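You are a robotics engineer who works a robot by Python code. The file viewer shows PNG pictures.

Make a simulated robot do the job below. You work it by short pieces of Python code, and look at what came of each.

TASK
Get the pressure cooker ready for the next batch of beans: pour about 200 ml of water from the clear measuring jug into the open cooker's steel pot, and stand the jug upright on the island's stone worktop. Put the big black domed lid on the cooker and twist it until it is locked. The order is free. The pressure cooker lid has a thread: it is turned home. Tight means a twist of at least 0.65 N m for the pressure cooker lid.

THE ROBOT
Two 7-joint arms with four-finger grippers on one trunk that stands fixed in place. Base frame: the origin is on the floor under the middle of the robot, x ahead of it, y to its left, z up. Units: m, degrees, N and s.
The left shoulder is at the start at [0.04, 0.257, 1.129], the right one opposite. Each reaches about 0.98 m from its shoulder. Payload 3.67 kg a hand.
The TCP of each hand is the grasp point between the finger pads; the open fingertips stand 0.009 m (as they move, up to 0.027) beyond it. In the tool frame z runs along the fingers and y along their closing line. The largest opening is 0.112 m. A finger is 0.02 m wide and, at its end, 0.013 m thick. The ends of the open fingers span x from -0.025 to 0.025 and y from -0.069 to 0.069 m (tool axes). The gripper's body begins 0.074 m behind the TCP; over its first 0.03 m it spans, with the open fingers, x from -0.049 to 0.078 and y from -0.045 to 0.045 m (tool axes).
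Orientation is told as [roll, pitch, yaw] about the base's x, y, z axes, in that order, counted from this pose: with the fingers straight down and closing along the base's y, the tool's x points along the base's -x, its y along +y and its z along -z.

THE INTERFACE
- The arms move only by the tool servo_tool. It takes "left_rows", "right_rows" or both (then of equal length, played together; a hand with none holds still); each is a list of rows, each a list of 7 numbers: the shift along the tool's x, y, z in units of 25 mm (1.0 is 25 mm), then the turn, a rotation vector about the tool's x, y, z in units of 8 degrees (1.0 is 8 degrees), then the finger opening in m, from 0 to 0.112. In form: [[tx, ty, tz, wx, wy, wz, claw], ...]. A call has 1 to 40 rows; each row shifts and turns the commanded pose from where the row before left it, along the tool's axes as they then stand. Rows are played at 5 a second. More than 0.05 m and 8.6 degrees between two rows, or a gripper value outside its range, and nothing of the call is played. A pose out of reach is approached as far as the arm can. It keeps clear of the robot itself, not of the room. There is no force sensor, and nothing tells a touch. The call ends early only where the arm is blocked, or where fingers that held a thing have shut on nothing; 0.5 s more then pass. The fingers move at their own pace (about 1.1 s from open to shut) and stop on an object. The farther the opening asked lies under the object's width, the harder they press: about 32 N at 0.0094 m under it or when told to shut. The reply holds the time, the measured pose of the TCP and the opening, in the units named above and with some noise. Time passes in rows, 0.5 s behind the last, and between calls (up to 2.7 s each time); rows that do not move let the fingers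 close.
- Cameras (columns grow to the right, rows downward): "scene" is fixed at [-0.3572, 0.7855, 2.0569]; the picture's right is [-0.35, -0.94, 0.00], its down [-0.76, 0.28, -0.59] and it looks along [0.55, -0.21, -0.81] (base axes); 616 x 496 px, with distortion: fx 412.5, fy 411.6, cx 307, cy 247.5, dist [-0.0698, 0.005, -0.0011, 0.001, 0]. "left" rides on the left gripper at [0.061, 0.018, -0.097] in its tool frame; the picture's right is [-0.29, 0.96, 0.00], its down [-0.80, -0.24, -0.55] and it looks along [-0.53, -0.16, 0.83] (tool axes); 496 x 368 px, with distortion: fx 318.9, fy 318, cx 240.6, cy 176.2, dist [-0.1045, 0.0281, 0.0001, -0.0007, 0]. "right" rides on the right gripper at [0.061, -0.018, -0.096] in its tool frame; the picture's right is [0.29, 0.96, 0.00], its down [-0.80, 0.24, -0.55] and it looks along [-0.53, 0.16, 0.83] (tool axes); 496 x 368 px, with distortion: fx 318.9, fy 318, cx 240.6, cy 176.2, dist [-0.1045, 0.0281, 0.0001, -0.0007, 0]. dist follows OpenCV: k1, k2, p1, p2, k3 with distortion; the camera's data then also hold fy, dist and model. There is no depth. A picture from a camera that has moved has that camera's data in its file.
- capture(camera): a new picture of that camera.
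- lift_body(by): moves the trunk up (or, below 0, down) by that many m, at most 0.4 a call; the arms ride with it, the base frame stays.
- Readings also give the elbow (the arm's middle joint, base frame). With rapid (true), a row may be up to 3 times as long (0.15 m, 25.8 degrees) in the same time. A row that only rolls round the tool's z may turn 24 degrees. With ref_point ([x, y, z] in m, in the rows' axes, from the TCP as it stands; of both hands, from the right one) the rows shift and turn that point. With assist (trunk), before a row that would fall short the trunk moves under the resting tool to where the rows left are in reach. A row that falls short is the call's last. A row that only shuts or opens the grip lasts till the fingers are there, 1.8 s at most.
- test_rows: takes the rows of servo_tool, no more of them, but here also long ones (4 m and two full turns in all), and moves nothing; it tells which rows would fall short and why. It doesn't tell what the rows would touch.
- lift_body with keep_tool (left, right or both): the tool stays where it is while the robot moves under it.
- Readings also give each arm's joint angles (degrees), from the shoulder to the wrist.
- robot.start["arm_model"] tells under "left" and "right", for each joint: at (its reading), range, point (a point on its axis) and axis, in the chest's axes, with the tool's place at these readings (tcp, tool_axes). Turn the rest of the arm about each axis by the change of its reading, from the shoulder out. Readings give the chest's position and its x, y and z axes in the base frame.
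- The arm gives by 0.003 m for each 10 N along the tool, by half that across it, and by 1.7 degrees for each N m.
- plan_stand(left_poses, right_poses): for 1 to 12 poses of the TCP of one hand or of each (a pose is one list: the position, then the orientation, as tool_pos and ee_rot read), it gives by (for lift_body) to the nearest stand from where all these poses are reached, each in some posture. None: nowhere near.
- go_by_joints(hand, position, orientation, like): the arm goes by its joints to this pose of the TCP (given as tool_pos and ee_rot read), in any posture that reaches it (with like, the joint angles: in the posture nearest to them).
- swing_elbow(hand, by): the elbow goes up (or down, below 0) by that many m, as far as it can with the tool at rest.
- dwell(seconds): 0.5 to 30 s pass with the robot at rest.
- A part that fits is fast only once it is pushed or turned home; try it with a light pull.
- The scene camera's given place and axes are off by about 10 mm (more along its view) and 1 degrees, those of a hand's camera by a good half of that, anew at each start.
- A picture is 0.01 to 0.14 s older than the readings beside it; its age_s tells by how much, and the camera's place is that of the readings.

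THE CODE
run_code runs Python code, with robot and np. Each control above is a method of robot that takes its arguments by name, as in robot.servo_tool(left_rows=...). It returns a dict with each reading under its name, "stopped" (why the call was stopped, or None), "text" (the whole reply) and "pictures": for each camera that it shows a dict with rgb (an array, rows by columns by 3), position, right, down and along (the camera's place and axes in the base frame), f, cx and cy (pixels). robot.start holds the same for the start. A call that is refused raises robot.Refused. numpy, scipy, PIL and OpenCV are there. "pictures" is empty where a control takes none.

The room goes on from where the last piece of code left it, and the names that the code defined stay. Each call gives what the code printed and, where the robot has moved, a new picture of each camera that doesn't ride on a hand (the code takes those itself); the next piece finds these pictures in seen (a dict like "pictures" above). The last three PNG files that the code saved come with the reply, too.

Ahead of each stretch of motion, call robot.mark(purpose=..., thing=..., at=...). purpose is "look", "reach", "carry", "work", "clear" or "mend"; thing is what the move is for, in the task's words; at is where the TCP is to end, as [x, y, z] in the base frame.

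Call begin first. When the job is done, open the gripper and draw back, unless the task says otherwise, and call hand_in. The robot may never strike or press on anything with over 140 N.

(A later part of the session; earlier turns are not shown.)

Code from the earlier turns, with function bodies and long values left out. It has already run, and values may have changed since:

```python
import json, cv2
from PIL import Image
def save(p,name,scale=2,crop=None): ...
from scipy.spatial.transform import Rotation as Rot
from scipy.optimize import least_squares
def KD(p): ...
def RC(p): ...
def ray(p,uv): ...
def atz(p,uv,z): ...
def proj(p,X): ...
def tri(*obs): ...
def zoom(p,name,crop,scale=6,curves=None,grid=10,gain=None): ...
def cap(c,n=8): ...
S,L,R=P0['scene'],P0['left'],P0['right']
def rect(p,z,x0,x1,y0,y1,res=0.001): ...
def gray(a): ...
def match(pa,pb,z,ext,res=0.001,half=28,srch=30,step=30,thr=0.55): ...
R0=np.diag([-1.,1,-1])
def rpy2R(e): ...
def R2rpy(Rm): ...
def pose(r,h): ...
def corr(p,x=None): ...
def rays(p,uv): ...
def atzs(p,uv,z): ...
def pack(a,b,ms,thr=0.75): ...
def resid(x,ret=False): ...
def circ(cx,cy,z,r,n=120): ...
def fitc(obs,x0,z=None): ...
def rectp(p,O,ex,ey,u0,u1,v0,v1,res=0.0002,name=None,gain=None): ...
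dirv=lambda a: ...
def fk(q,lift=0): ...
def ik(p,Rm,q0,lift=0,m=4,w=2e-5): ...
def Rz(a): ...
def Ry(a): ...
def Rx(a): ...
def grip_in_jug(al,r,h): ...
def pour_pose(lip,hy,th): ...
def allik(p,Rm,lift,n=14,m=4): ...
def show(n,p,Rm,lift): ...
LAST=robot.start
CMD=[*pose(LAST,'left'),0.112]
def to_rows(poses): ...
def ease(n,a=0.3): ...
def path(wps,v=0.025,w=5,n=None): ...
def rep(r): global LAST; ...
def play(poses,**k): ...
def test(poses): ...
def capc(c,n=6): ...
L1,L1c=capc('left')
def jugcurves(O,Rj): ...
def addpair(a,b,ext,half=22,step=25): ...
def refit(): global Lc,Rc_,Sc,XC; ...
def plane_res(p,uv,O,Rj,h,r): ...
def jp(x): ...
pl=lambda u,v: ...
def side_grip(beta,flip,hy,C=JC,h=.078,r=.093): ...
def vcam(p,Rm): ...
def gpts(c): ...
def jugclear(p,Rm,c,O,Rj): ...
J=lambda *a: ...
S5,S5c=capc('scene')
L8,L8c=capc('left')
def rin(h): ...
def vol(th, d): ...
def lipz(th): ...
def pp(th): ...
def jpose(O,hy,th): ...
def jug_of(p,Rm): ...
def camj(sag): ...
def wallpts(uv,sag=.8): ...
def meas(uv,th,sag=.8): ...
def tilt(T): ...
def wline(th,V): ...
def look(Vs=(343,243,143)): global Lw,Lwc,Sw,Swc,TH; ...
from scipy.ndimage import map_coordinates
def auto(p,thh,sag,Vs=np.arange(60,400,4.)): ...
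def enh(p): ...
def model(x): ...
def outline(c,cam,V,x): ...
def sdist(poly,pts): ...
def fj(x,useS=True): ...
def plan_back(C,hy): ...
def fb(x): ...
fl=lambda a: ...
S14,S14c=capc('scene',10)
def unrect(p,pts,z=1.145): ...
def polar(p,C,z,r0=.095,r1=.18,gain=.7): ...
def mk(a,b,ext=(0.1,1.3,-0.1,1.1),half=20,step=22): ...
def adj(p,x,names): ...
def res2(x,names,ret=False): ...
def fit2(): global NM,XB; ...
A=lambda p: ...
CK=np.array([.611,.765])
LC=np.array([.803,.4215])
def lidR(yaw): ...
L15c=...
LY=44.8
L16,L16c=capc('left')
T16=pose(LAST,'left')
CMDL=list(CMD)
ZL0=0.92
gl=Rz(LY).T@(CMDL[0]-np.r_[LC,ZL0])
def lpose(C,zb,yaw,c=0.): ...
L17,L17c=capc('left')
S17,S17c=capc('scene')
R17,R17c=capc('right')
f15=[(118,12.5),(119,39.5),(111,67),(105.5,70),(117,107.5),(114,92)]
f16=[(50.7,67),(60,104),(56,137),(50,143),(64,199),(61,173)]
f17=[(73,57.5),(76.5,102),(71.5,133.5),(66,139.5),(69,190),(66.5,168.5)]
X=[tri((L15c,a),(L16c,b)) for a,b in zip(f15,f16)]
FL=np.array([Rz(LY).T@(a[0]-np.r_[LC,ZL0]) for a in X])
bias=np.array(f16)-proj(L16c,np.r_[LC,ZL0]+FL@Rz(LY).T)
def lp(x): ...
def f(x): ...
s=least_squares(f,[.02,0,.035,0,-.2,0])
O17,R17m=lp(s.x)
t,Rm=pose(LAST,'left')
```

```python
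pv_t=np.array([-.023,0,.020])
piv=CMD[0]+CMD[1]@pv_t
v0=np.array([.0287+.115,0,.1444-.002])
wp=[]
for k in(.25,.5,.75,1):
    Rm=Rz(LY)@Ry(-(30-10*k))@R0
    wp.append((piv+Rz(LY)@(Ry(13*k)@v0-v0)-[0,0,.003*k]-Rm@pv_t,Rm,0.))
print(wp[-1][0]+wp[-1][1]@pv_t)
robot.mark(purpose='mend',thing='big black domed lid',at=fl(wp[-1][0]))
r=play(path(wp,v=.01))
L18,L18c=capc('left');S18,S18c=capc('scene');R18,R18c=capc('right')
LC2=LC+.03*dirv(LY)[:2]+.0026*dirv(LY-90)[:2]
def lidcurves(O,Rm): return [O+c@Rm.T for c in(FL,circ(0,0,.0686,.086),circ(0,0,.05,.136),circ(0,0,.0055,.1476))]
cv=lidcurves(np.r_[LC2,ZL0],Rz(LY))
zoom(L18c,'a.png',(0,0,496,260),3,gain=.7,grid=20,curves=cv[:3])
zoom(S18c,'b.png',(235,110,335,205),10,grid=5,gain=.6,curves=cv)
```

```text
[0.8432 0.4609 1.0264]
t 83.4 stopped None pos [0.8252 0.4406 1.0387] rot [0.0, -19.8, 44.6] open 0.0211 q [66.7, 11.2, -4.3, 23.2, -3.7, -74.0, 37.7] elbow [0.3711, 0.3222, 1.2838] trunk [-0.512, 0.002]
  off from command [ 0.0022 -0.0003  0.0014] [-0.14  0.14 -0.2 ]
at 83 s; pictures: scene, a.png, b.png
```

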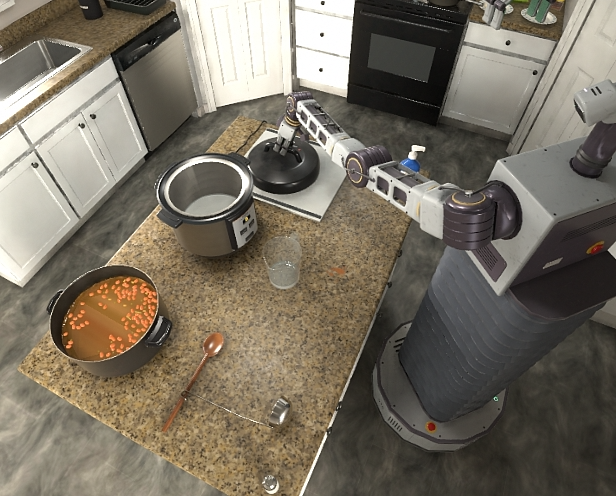

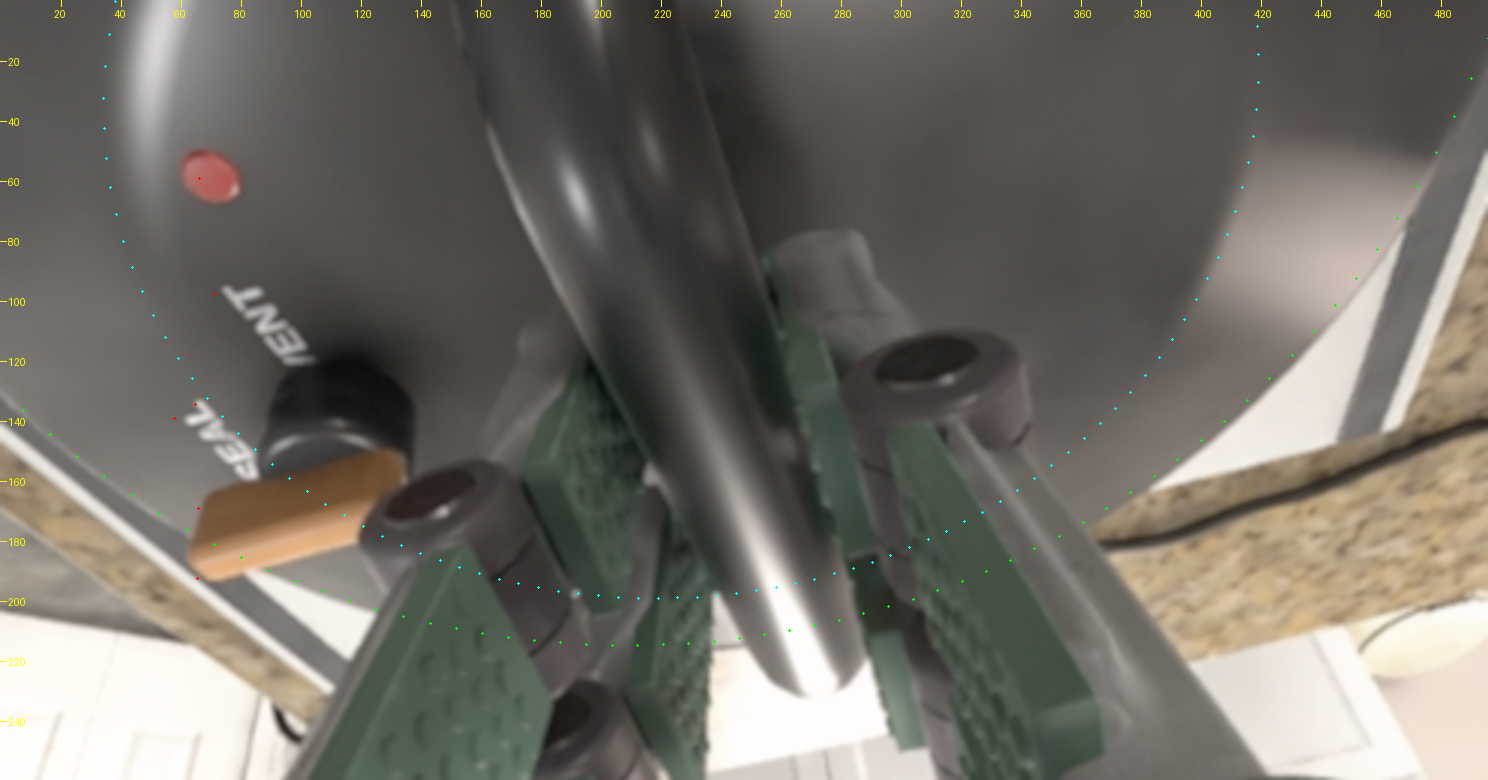

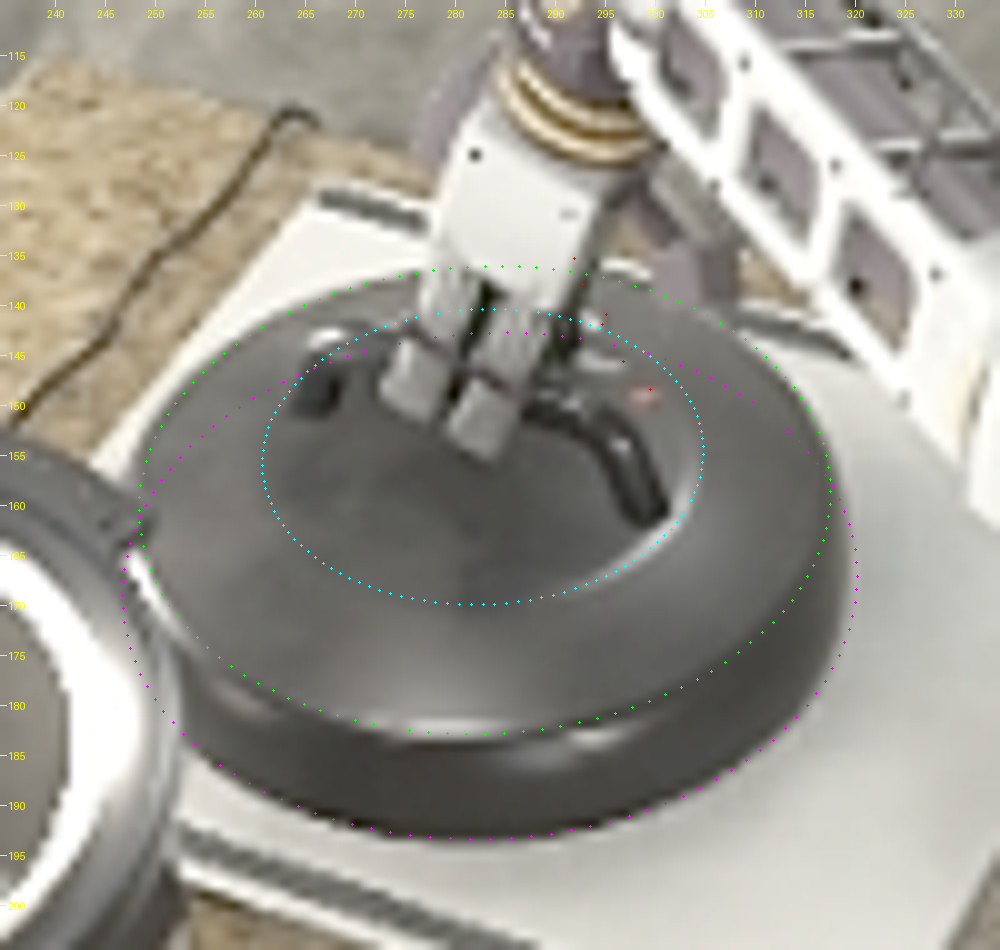

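```python
LEAN=20
pn=CMD[0]+0.024*CMD[1][:,0];Rm=CMD[1];CMD[2]=.032
ps=[(CMD[0],Rm,.032),(CMD[0],Rm,.032)]+path([(pn,Rm,.032)],n=4)+[(pn,Rm,.026),(pn,Rm,0.),(pn,Rm,0.)]
robot.mark(purpose='mend',thing='big black domed lid',at=fl(pn))
r=play(ps)
L19,L19c=capc('left');T19=pose(LAST,'left');CMDL=list(CMD);S19,S19c=capc('scene')
robot.mark(purpose='carry',thing='big black domed lid',at=[.615,.74,1.25])
r=play(path([(pn+[0,0,.04],Rm,0.)],v=.011))
L20,L20c=capc('left')
Image.fromarray(np.vstack([L19['rgb'][:260],L20['rgb'][:260]])).resize((1116,1170),Image.BICUBIC).save('a.png')
```

```text
t 86.5 stopped None pos [0.8075 0.4245 1.0312] rot [0.1, -19.7, 44.6] open 0.021 q [57.9, 10.9, -3.8, 37.9, -3.4, -80.1, 38.8] elbow [0.3478, 0.3209, 1.2357] trunk [-0.512, 0.002]
  off from command [ 0.0005 -0.0005  0.0021] [-0.14  0.28 -0.17]
t 88.6 stopped None pos [0.8056 0.4228 1.0709] rot [0.4, -19.7, 44.5] open 0.021 q [58.2, 11.2, -3.6, 43.3, -3.3, -86.0, 38.0] elbow [0.353, 0.3216, 1.237] trunk [-0.512, 0.002]
  off from command [-0.0014 -0.0022  0.0018] [ 0.06  0.48 -0.16]
at 89 s; pictures: scene, a.png
```

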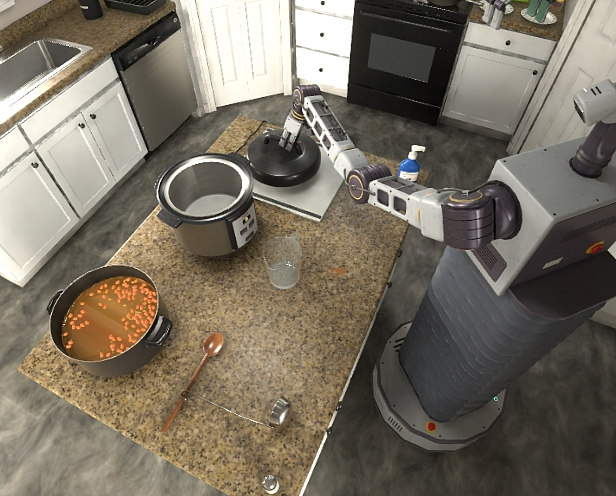

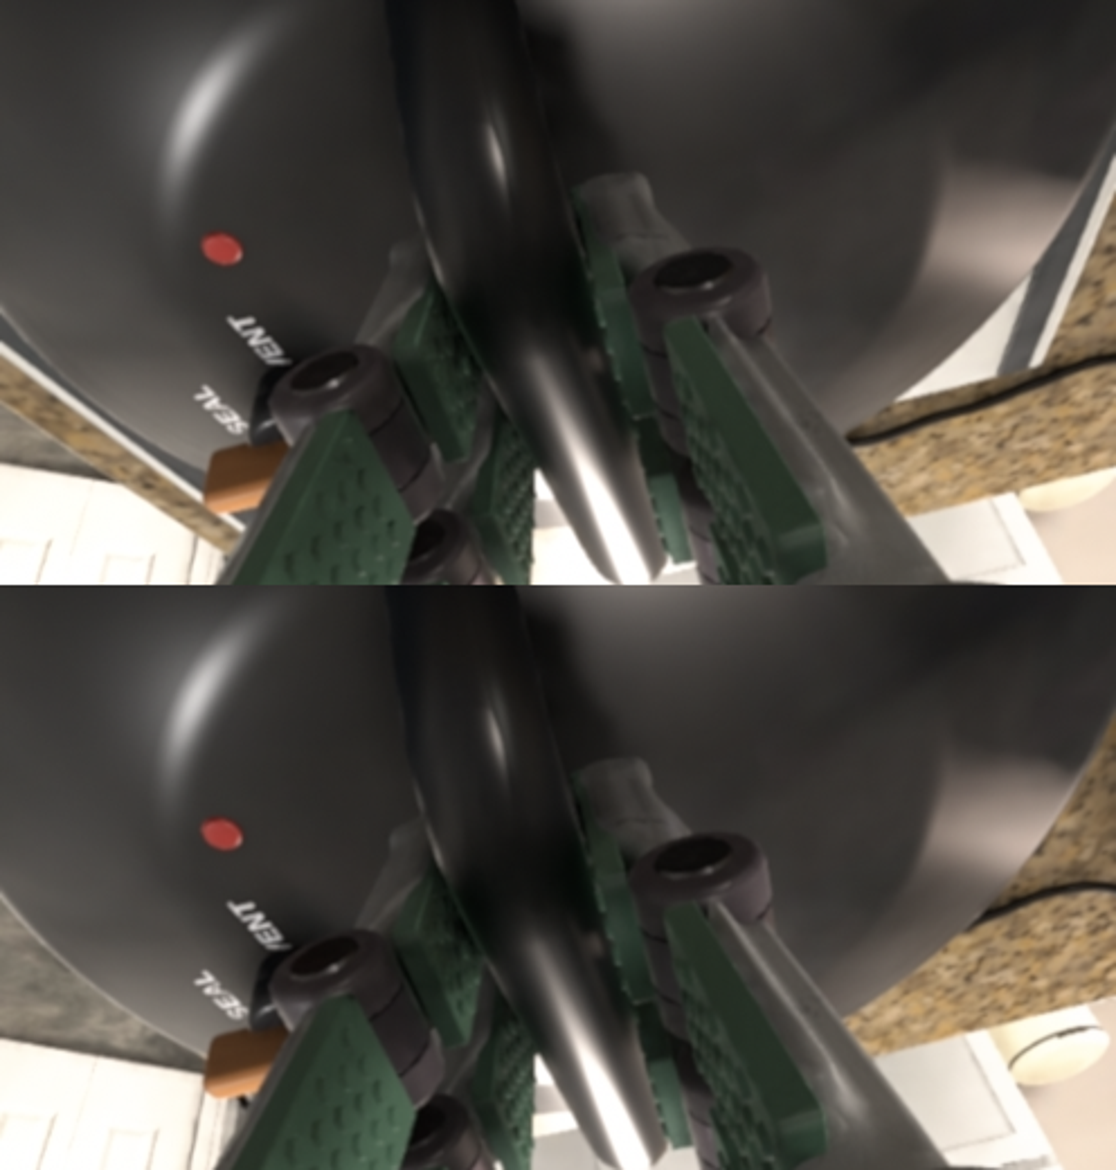

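```python
sil=[(0,136.5),(30,171),(60,198),(88,215.5),(380,189),(420,160),(455,122),(480,86),(494,60)]
f19=[(98.3,110.3),(101,142),(92,171),(87,175),(93,227.5),(92,205)]
def f(x):
    O=np.r_[x[:2],ZL0];Rm=Rz(x[2])
    return np.r_[(proj(L19c,O+FL@Rm.T)-f19).ravel()/2,plane_res(L19c,sil,O,Rm,.05,.136)/.002]
s=least_squares(f,[*LC2,LY]);print(s.x,LC2,s.fun.round(1))
print('bar centre in tool',T19[1].T@(np.r_[s.x[:2],1.026]-T19[0]),T19[1].T@(np.r_[LC2,1.026]-T19[0]))
bt=T19[1].T@(np.r_[s.x[:2],1.026]-T19[0]);bt[1]=0
def lpose(C,zb,yaw,c=0.): Rm=lidR(yaw);return np.r_[C,zb+.106]-Rm@bt,Rm,c
O0=CMD[0]+CMD[1]@bt;print(O0)
Y0=100
for y0 in(100,108):
    t=test([lpose(O0[:2]+[-.01,.01],1.08,50),lpose(O0[:2]+[-.05,.04],1.175,60),lpose(CK,1.18,y0),lpose(CK,1.14,y0)]+[lpose(CK,1.135,y) for y in(80,60,40,20,0,-10,-20,-30,-40)])
ps=path([lpose(O0[:2]+[-.015,.008],1.08,49),lpose(O0[:2]+[-.05,.05],1.178,60),lpose((O0[:2]+CK)/2+[-.02,.02],1.19,80),lpose(CK,1.172,Y0)],v=.022,w=4)
ds=[]
for a in ps:
    O=a[0]+a[1]@bt-[0,0,.106];ds.append(np.hypot(max(np.linalg.norm(O[:2]-CK)-.15-.18,0),max(O[2]-1.145,0)))
print(np.round(ds,3));t=test(ps)
if 'every row' in t and min(ds)>.02:
    robot.mark(purpose='carry',thing='big black domed lid',at=fl(lpose(CK,1.138,Y0)[0]))
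    r=play(ps)
    L21,L21c=capc('left');S21,S21c=capc('scene',10);T21=pose(LAST,'left')
    O21=T21[0]+T21[1]@bt-[0,0,.106];print(O21)
    zoom(S21c,'a.png',(140,115,270,240),9,grid=5,gain=.7,curves=lidcurves(O21,Rz(Y0))[1:]+[circ(*CK,1.138,.15)])
    zoom(L21c,'b.png',(0,0,496,260),2.25,grid=20)
```

```text
[ 0.8297  0.4435 41.8287] [0.8261 0.4408] [ 1.3  1.3  0.1  1.  -1.   0.8 -2.   0.9 -1.   0.2 -0.9 -0.1  0.4  1.
  3.   4.6 -0.5  0.1 -0.   0.6  1.2]
bar centre in tool [-0.0257 -0.0021  0.0147] [-0.0215 -0.0015  0.0132]
[0.8277 0.4455 1.0641]
13 every row is in reach
13 every row is in reach
[0.056 0.056 0.055 0.055 0.053 0.051 0.049 0.046 0.042 0.036 0.028 0.017
 0.02  0.031 0.035 0.038 0.041 0.042 0.044 0.045 0.045 0.045 0.044 0.042
 0.04  0.037 0.035 0.032 0.03  0.028 0.027 0.027]
32 every row is in reach
at 89 s; pictures: scene
```

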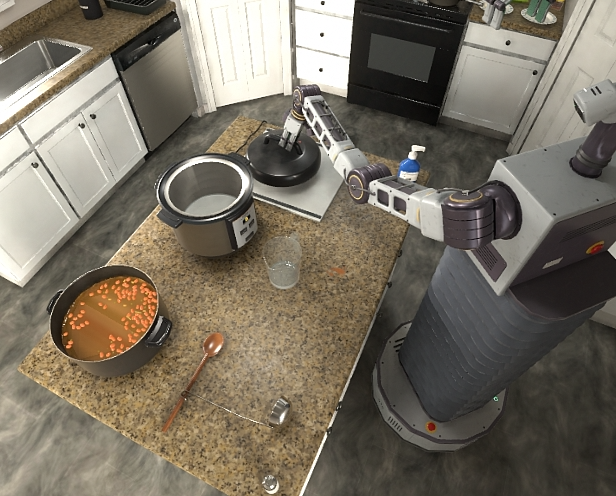

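```python
def f(x):
    O=np.r_[x[:2],ZL0];Rm=Rz(44.6)
    return np.r_[(proj(L19c,O+FL@Rm.T)-f19).ravel()/2]
s=least_squares(f,LC2);print(s.x,s.fun.round(1),T19[1].T@(np.r_[s.x,1.026]-T19[0]))
bt=(T19[1].T@(np.r_[s.x,1.026]-T19[0])+T19[1].T@(np.r_[LC2,1.026]-T19[0]))/2;bt[1]=0;print(bt)
O0=CMD[0]+CMD[1]@bt
ps=path([lpose(O0[:2]+[-.012,-.003],1.08,49),lpose(O0[:2]+[-.045,.025],1.178,60),lpose((O0[:2]+CK)/2+[-.02,.02],1.19,80),lpose(CK,1.172,Y0)],v=.022,w=4)
ds=[]
for a in ps:
    O=a[0]+a[1]@bt-[0,0,.106];ds.append(np.hypot(max(np.linalg.norm(O[:2]-CK)-.15-.18,0),max(O[2]-1.145,0)))
print(np.round(ds,3));t=test(ps)
if 'every row' in t and min(ds)>.02:
    robot.mark(purpose='carry',thing='big black domed lid',at=fl(lpose(CK,1.138,Y0)[0]))
    r=play(ps)
    L21,L21c=capc('left');S21,S21c=capc('scene',10);T21=pose(LAST,'left')
    O21=T21[0]+T21[1]@bt-[0,0,.106];print(O21)
    zoom(S21c,'a.png',(140,115,270,240),9,grid=5,gain=.7,curves=lidcurves(O21,Rz(Y0))[1:]+[circ(*CK,1.138,.15)])
    zoom(L21c,'b.png',(0,0,496,260),2.25,grid=20)
```

```text
[0.825  0.4417] [-0.  -0.  -0.2 -0.  -0.1  0.3 -0.9  0.5  0.6 -0.3  0.6 -0.5] [-0.0214 -0.0001  0.0132]
[-0.0214  0.      0.0132]
[0.057 0.057 0.058 0.058 0.058 0.057 0.057 0.055 0.053 0.05  0.043 0.035
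 0.033 0.035 0.036 0.038 0.04  0.042 0.043 0.044 0.045 0.045 0.045 0.043
 0.042 0.039 0.037 0.034 0.032 0.03  0.028 0.027 0.027]
33 every row is in reach
t 95.5 stopped None pos [0.6153 0.7412 1.2855] rot [0.1, -20.1, 99.8] open 0.021 q [70.2, 35.3, 6.8, 46.6, -14.4, -110.9, 58.5] elbow [0.3156, 0.4616, 1.3276] trunk [-0.512, 0.002]
  off from command [0.     0.0005 0.0024] [ 0.08  0.11 -0.17]
[0.6111 0.7655 1.1745]
at 96 s; pictures: scene, a.png, b.png
```

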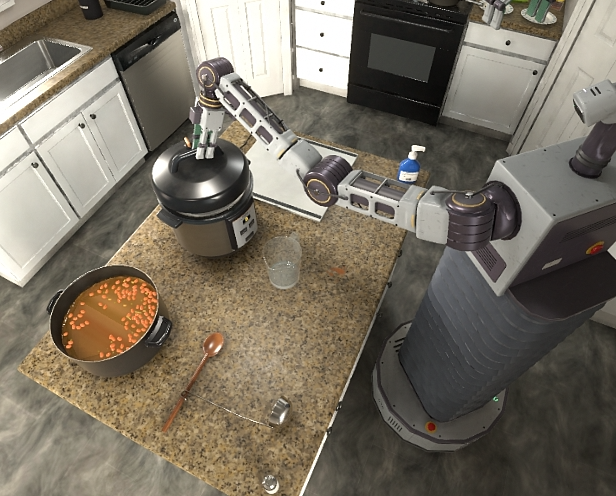

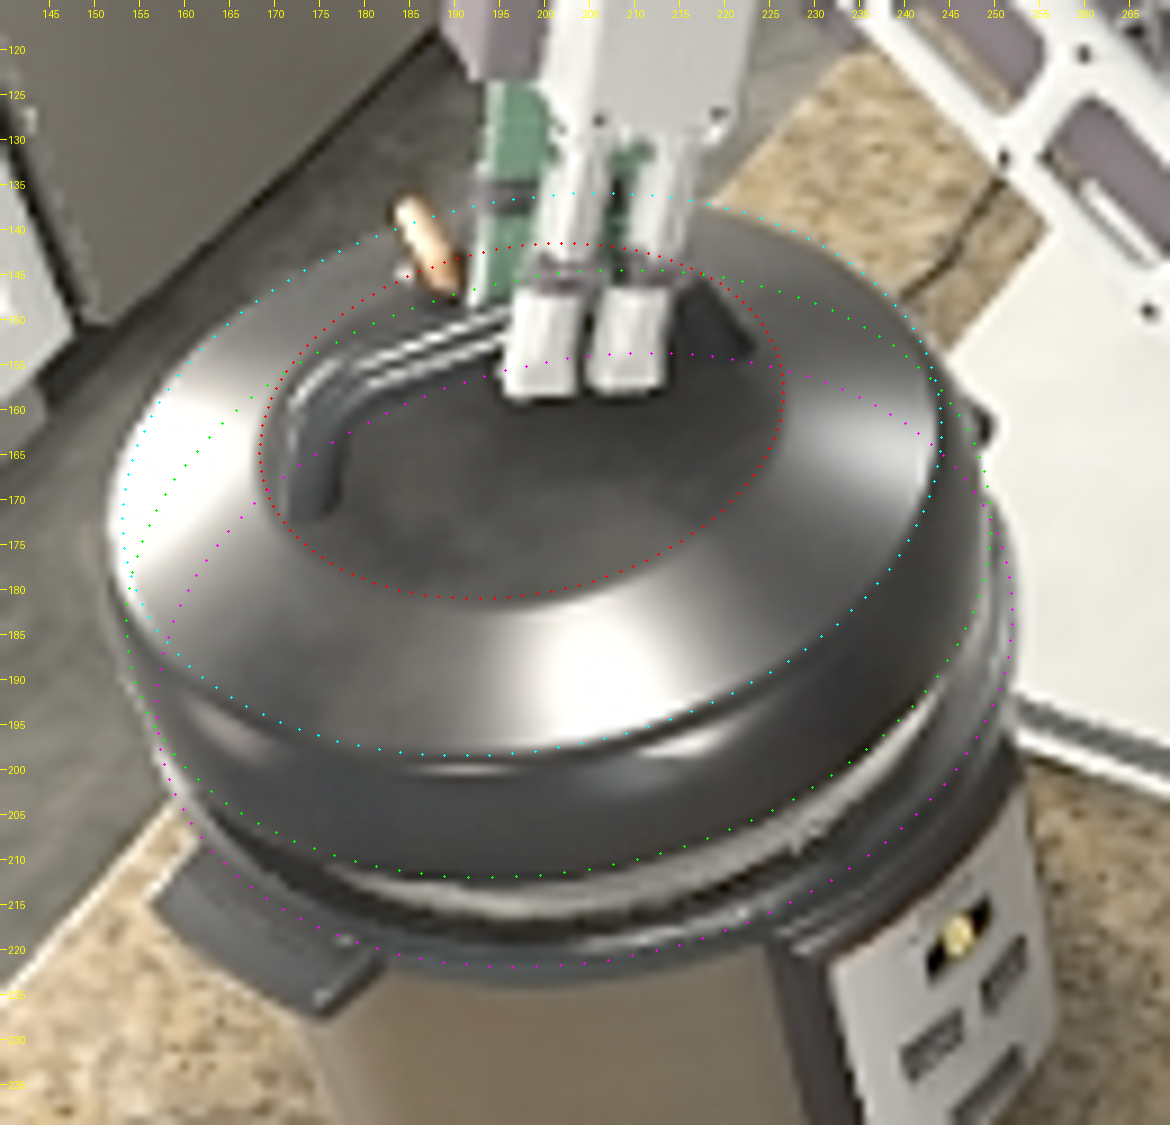

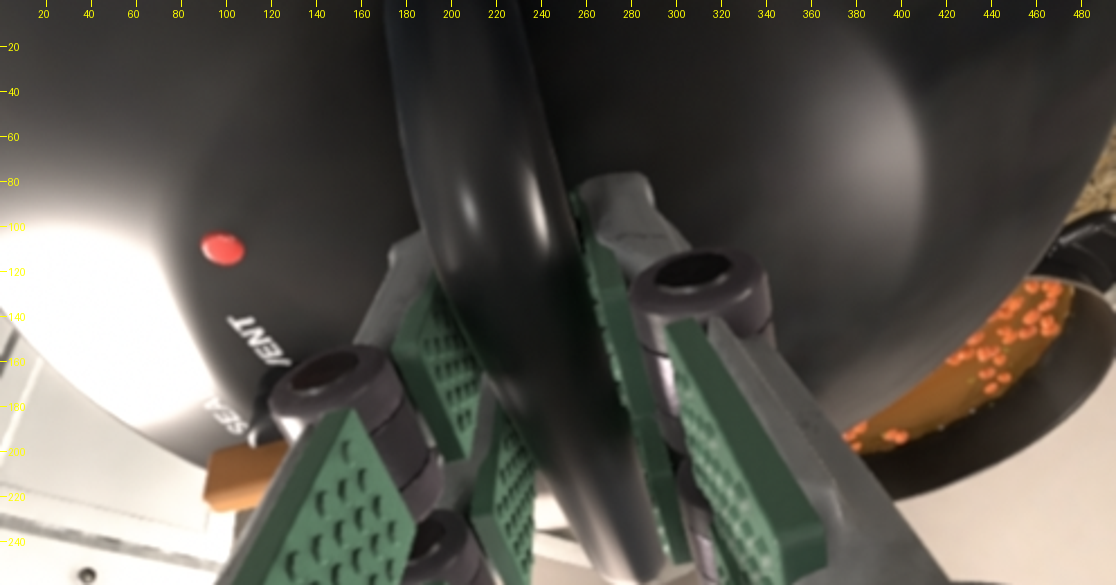

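```python
tang=[(A(S14),[(173.3,230),(175.5,236),(178,242)]),(A(L),[(320,127),(328,143),(336,158)]),(A(L8),[(381.5,20),(380,40),(377,62)]),(A(L1),[(440,180),(460,212),(485,248)])]
def ft(x):
    out=[]
    for p,uvs in tang:
        for uv in uvs:
            o,d=ray(p,uv);n=np.array([-d[1],d[0]])/np.hypot(*d[:2]);out.append(abs((x[:2]-o[:2])@n)-x[2])
    return np.array(out)
print(ft(np.r_[CK,0]));s=least_squares(ft,[*CK,.14]);print(s.x,s.fun)
def edge_pts(p,C,z,r0,angs,sign,win=.006):
    Y=p['rgb'].astype(float).mean(2);out=[]
    rr=np.arange(r0-win,r0+win,.0002)
    for a in angs:
        prof=0
        for da in np.linspace(-2.5,2.5,9):
            uv=proj(p,np.r_[C,z]+rr[:,None]*dirv(a+da));prof=prof+map_coordinates(Y,[uv[:,1],uv[:,0]],order=3)/9
        gq=np.gradient(prof);gq=abs(gq) if sign==0 else sign*gq;i=np.argmax(gq)
        if 0<i<len(rr)-1: out.append(proj(p,np.r_[C,z]+rr[i]*dirv(a))[0])
    return out
eS=edge_pts(A(S14),CK,1.138,.13,list(range(40,230,10))+list(range(280,335,10)),-1)
eL=edge_pts(A(L),CK,1.138,.13,list(range(180,200,5))+list(range(228,338,8)),-1)
e8=edge_pts(A(L8),CK,1.138,.13,list(range(182,268,6)),-1)
print(fitc([(A(S14),eS),(A(L),eL),(A(L8),e8)],[*CK,1.138,.13]))
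for z in(1.135,1.14): print([fitc([(A(p),e)],[*CK,z,.13],z=z) for p,e in((S14,eS),(L,eL),(L8,e8))])
# lid in the scene camera, on the mat and now
for p,O,dz in((A(S5),np.r_[LC,ZL0],0),(S21c,O21,0)):
    e=edge_pts(p,O[:2],O[2]+.0686,.086,range(100,270,10),0)
    e2=edge_pts(p,O[:2],O[2]+.0055,.1476,range(150,225,6),1,win=.008)
    e3=edge_pts(p,O[:2],O[2]+.05,.136,list(range(35,75,8))+list(range(290,345,8)),0,win=.008)
    print(O,[np.round((np.linalg.norm(atzs(p,a,O[2]+h)[:,:2]-O[:2],axis=1))*1000,0) for a,h in((e2,.0055),(e3,.05))])
```

```text
[0.1416 0.1425 0.1426 0.142  0.1426 0.1424 0.1417 0.1436 0.1443 0.0584
 0.1    0.1305]
[0.5582 0.7523 0.1476] [-0.0002  0.0007  0.0007 -0.0038 -0.0034 -0.0036  0.0247  0.0262  0.0269
 -0.0536 -0.0194  0.0048]
(array([0.6085, 0.7638, 1.1407, 0.1291]), 0.0007)
[(array([0.6148, 0.764 , 1.135 , 0.1296]), 0.0007), (array([0.6135, 0.7691, 1.135 , 0.1324]), 0.0001), (array([0.6106, 0.7736, 1.135 , 0.1333]), 0.0002)]
[(array([0.6096, 0.764 , 1.14  , 0.1289]), 0.0007), (array([0.6099, 0.7657, 1.14  , 0.1303]), 0.0001), (array([0.6081, 0.7649, 1.14  , 0.1297]), 0.0002)]
[0.803  0.4215 0.92  ] [array([149., 149., 149., 148., 148., 148., 148., 147., 147., 147., 146.,
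       146., 146.]), array([141., 141., 141., 142., 136., 144., 142., 135.])]
[0.6111 0.7655 1.1745] [array([151., 152., 155., 151., 151., 151., 151., 151., 151., 152., 150.,
       149., 149.]), array([137., 138., 138., 139., 140., 135., 135., 135., 134., 134., 133.])]
at 96 s; pictures: none, as the robot has not moved
```

```python
CK=np.array([.6093,.7645]);CC=np.array([.6105,.7633])
robot.mark(purpose='carry',thing='big black domed lid',at=fl(lpose(CC,1.138,Y0)[0]))
r=play(path([lpose(CC,1.138,Y0)],v=.006))
def redpos(p):
    I=p['rgb'].astype(float);m=(I[...,0]-I[...,1]>45)&(I[...,0]-I[...,2]>45)&(abs(I[...,1]-I[...,2])<18);m[170:]=0;m[:,200:]=0
    v,u=np.nonzero(m);return (u.mean().round(1),v.mean().round(1),len(u)) if len(u) else None
def lidlook(yaw):
    global Lx,Lxc,Sx,Sxc,Ox
    Lx,Lxc=capc('left');Sx,Sxc=capc('scene',10);T=pose(LAST,'left');Ox=T[0]+T[1]@bt-[0,0,.106];print('lid by hand',Ox,'red',redpos(Lx))
    zoom(Sxc,'a.png',(140,125,270,262),8,grid=5,gain=.7,curves=lidcurves(Ox,Rz(yaw))[1:])
    zoom(Lxc,'b.png',(0,0,496,260),2,grid=20)
print(redpos(L19),redpos(L21));lidlook(Y0)
```

```text
t 97.4 stopped None pos [0.6134 0.7372 1.2587] rot [0.0, -20.2, 99.8] open 0.021 q [66.0, 34.8, 8.5, 48.9, -13.5, -109.7, 59.5] elbow [0.315, 0.4578, 1.3054] trunk [-0.512, 0.002]
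  off from command [-0.0014 -0.0018  0.0096] [ 0.2   0.03 -0.2 ]
(np.float64(98.2), np.float64(110.1), 196) (np.float64(98.7), np.float64(110.0), 230)
lid by hand [0.6092 0.7615 1.1477] red (np.float64(98.7), np.float64(109.8), 228)
at 97 s; pictures: scene, a.png, b.png
```

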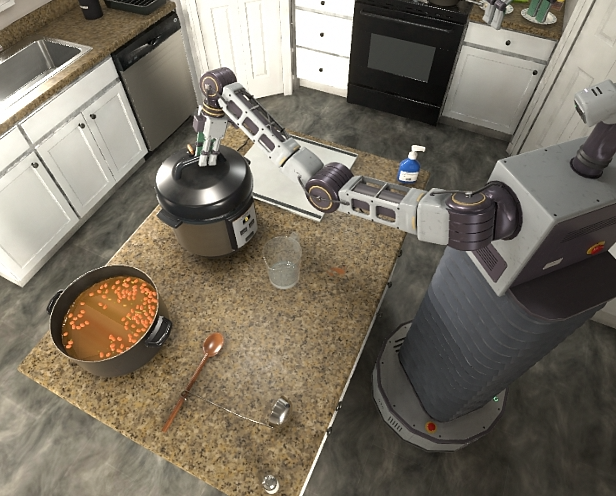

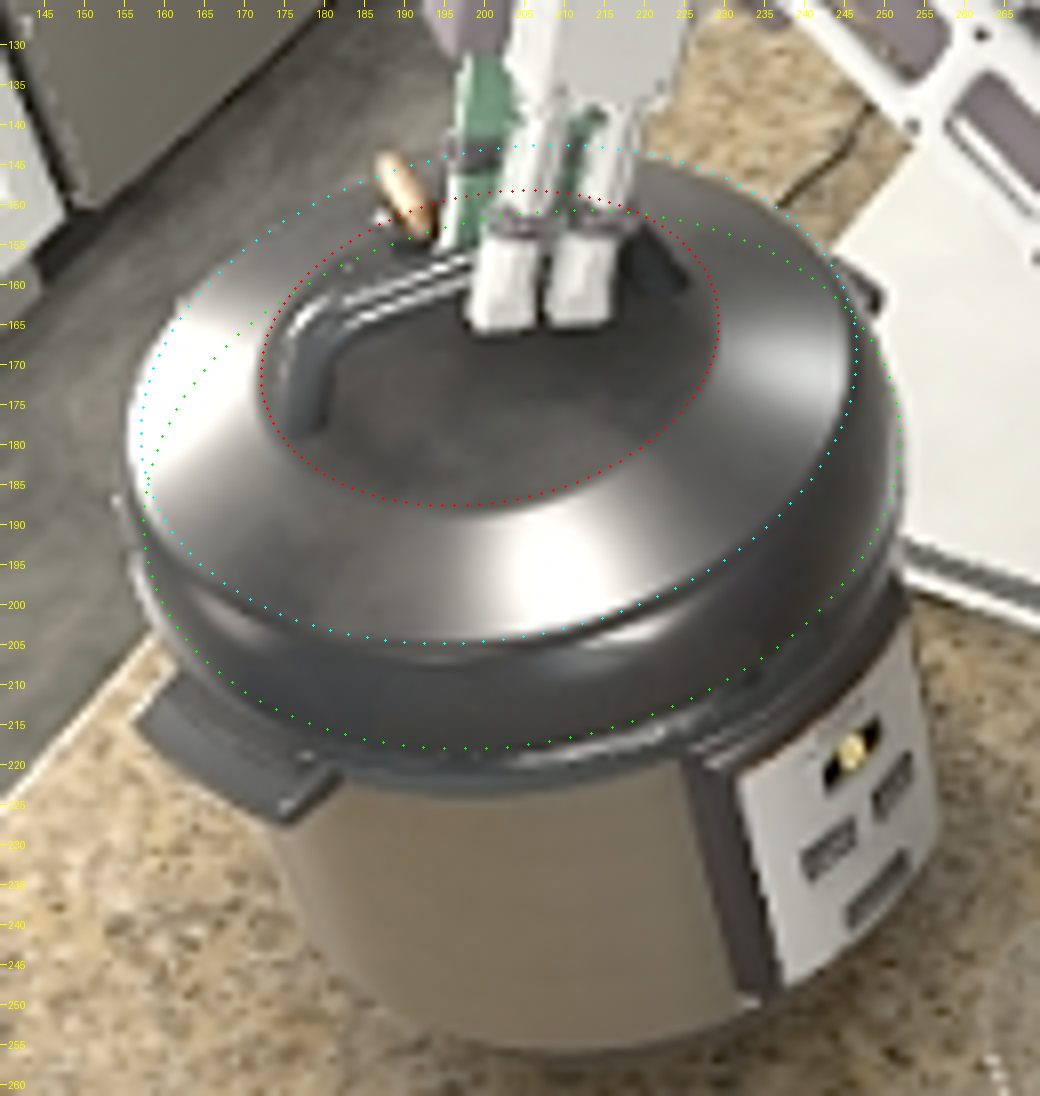

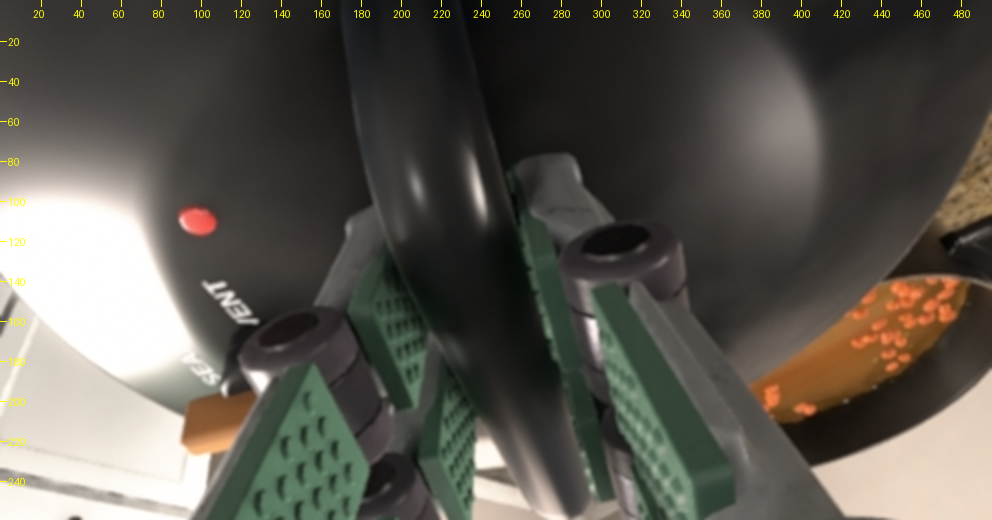

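```python
YAW=Y0;ZB=1.142
def quiet(poses):
    global LAST
    r=robot.servo_tool(left_rows=to_rows(poses));CMD[:]=poses[-1];LAST=r
    p,Rm=pose(r,'left');e=np.degrees(Rot.from_matrix(Rm@CMD[1].T).as_rotvec())
    print(round(YAW,1),'off',(p-CMD[0]).round(4),e.round(2),'lid',(p+Rm@bt-[0,0,.106]).round(4),'open',r['left_opening'],redpos(cap('left',2)),r['stopped'])
    return r,e,p-CMD[0]
robot.mark(purpose='work',thing='big black domed lid',at=fl(lpose(CC,ZB,45)[0]))
for i in range(9):
    ps=[lpose(CC,ZB,YAW-d) for d in(3,6)];YAW-=6
    r,e,dp=quiet(ps)
    if r['stopped'] or e[2]>0.75 or r['left_opening']>.0222: break
lidlook(YAW)
```

```text
94 off [-0.0001 -0.0016  0.0046] [ 0.31 -0.07 -0.03] lid [0.6104 0.7617 1.1468] open 0.021 (np.float64(98.7), np.float64(109.8), 225) None
88 off [-0.0008 -0.0012  0.0053] [ 0.2  -0.1  -0.03] lid [0.6097 0.7622 1.1474] open 0.021 (np.float64(98.7), np.float64(109.6), 223) None
82 off [-0.0004 -0.0019  0.0045] [0.21 0.07 0.53] lid [0.6099 0.7615 1.1466] open 0.021 (np.float64(98.6), np.float64(109.5), 219) None
76 off [-0.0009 -0.0029  0.0044] [ 0.27 -0.16  0.57] lid [0.6093 0.7605 1.1466] open 0.021 (np.float64(98.4), np.float64(109.5), 212) None
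70 off [-0.0012 -0.0015  0.0046] [ 0.31 -0.01  1.23] lid [0.6088 0.762  1.1468] open 0.021 (np.float64(98.3), np.float64(109.7), 220) None
lid by hand [0.6088 0.762  1.1468] red (np.float64(98.3), np.float64(109.5), 223)
at 101 s; pictures: scene, a.png, b.png
```

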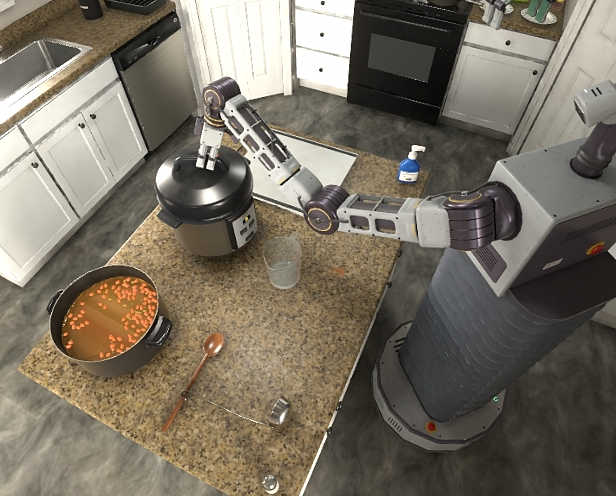

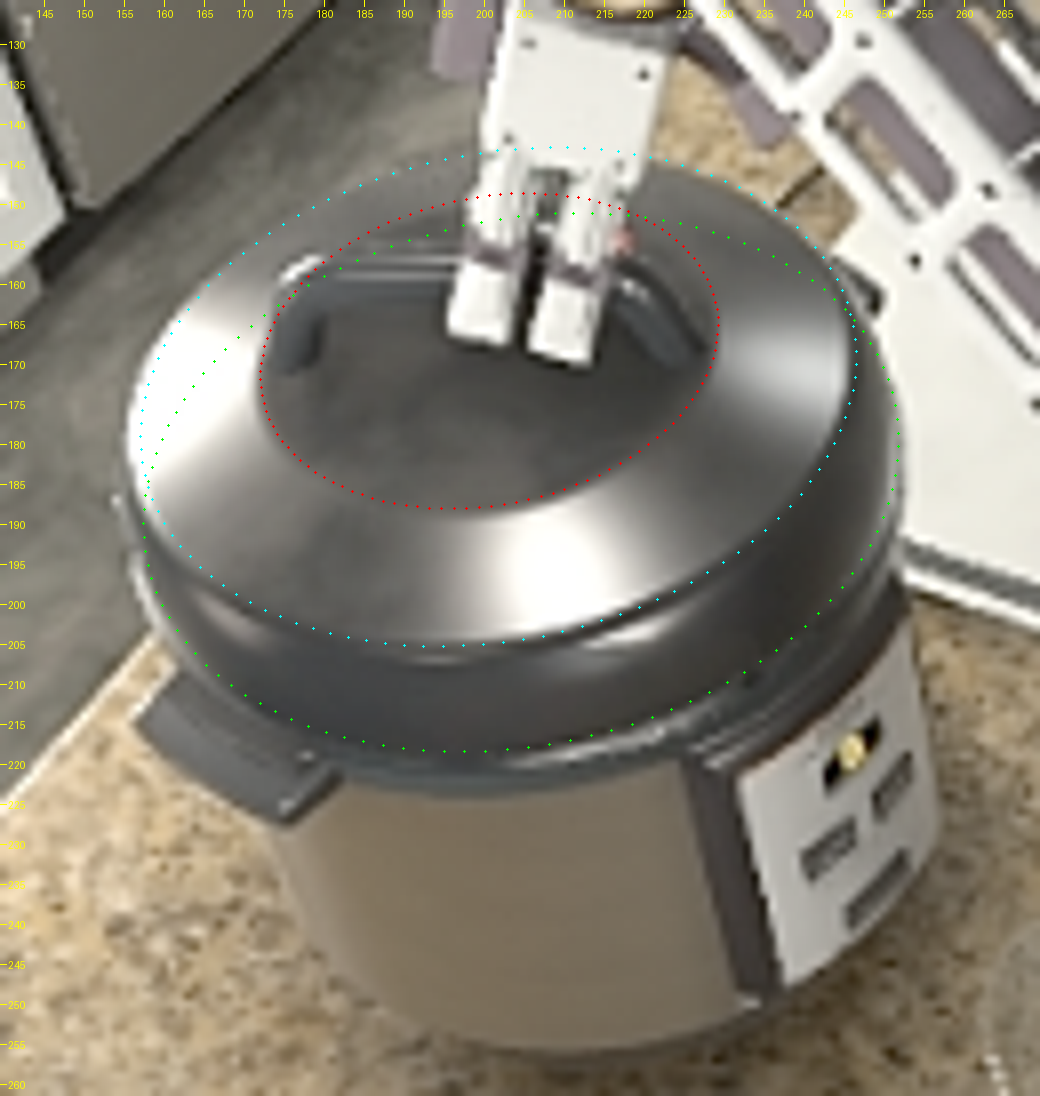

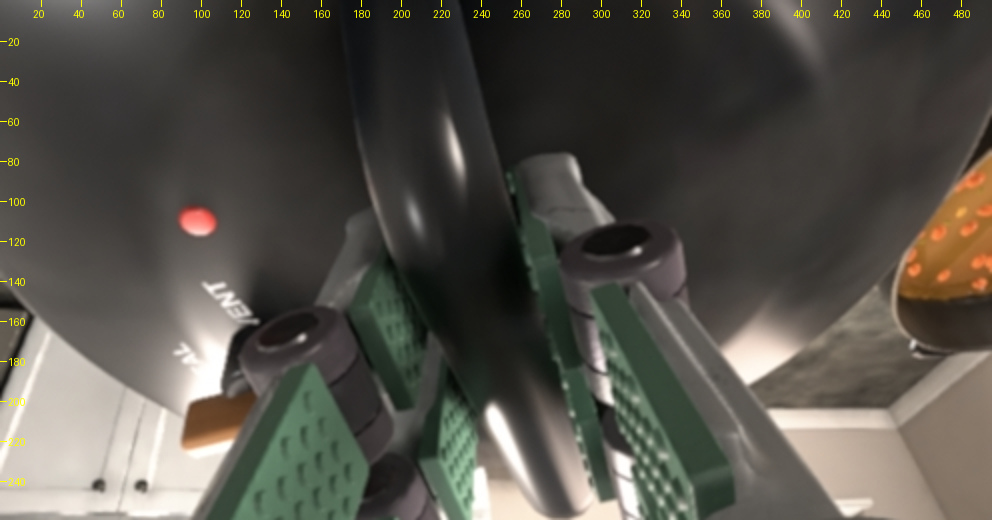

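```python
CC=np.array([.6098,.7625])
for i in range(8):
    YAW-=2
    r,e,dp=quiet([lpose(CC,ZB,YAW)])
    if r['stopped'] or e[2]>2.1 or r['left_opening']>.0222: break
lidlook(YAW)
def shift(a,b,box):
    f=lambda p:p['rgb'][box[1]:box[3],box[0]:box[2]].astype(np.float32).mean(2)
    return cv2.findTransformECC(f(a),f(b),np.eye(2,3,dtype=np.float32),cv2.MOTION_TRANSLATION)[1][:,2]
print('cooker panel shift px',shift(S14,Sx,(232,216,256,248)))
```

```text
68 off [-0.0009 -0.0008  0.0049] [ 0.28 -0.11  1.1 ] lid [0.6085 0.7619 1.1471] open 0.021 (np.float64(98.3), np.float64(109.8), 229) None
66 off [-0.0008 -0.0002  0.0045] [ 0.31 -0.03  1.03] lid [0.6086 0.7625 1.1467] open 0.021 (np.float64(98.3), np.float64(110.0), 232) None
64 off [-0.0015 -0.0006  0.0049] [ 0.31 -0.04  1.03] lid [0.6079 0.7621 1.1471] open 0.021 (np.float64(98.2), np.float64(110.0), 232) None
62 off [-0.0008 -0.0004  0.0057] [ 0.27 -0.14  1.6 ] lid [0.6084 0.7624 1.1479] open 0.0203 (np.float64(98.3), np.float64(109.9), 234) None
60 off [-0.0002 -0.0008  0.0057] [0.35 0.02 3.37] lid [0.6084 0.7624 1.1479] open 0.0207 (np.float64(98.3), np.float64(111.3), 236) None
lid by hand [0.6084 0.7624 1.1479] red (np.float64(98.3), np.float64(111.3), 236)
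cooker panel shift px [-0.0001 -0.0061]
at 103 s; pictures: scene, a.png, b.png
```

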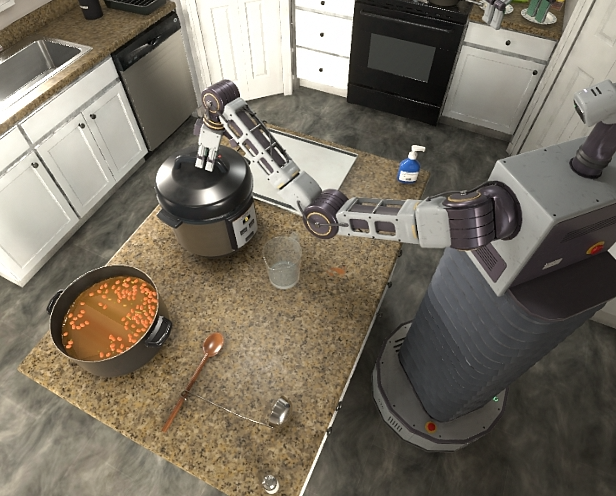

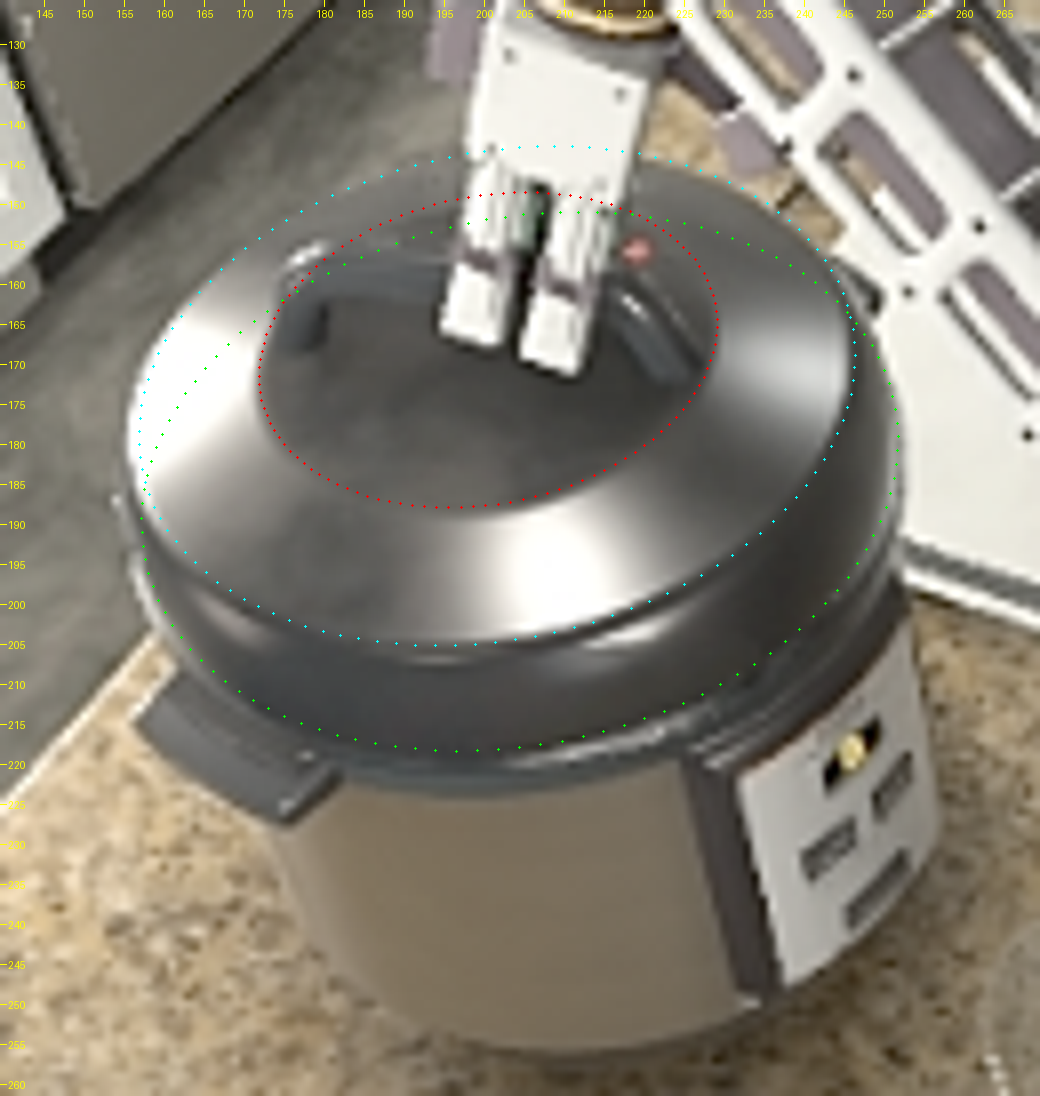

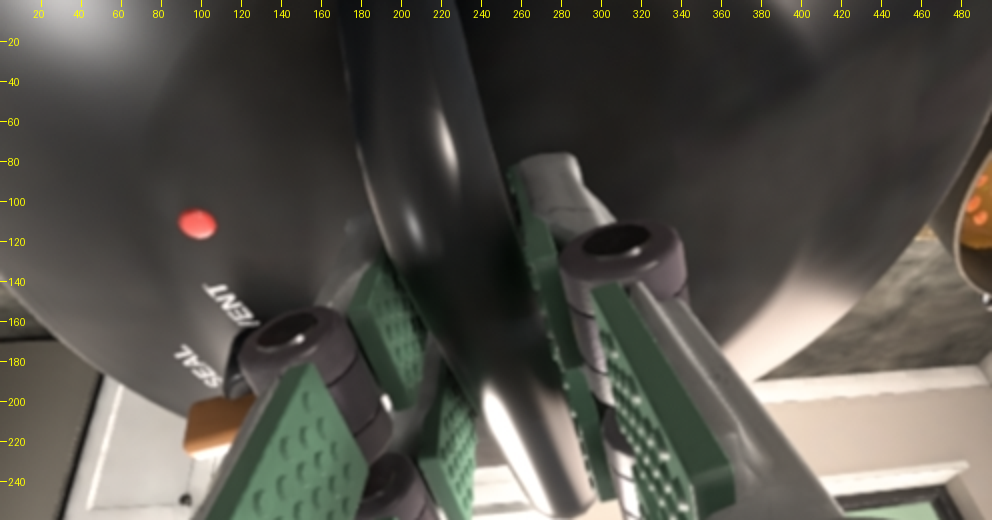

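```python
Sb=Sx;YAW=63.2;CC=np.array([.6093,.7625])
robot.mark(purpose='work',thing='big black domed lid',at=fl(lpose(CC,1.1505,YAW)[0]))
r,e,dp=quiet(path([lpose(CC,1.1505,YAW)],n=4))
lidlook(YAW)
print('panel',shift(S14,Sx,(232,216,256,248)),'lid',shift(Sb,Sx,(160,180,240,210)))
```

```text
63.2 off [-0.0008 -0.0002 -0.0027] [0.34 0.46 0.31] lid [0.6084 0.7624 1.1479] open 0.0204 (np.float64(97.8), np.float64(111.4), 233) None
lid by hand [0.6084 0.7624 1.1479] red (np.float64(97.8), np.float64(111.4), 234)
panel [-0.0187 -0.0173] lid [ 0.0207 -0.0033]
at 104 s; pictures: scene, a.png, b.png
```

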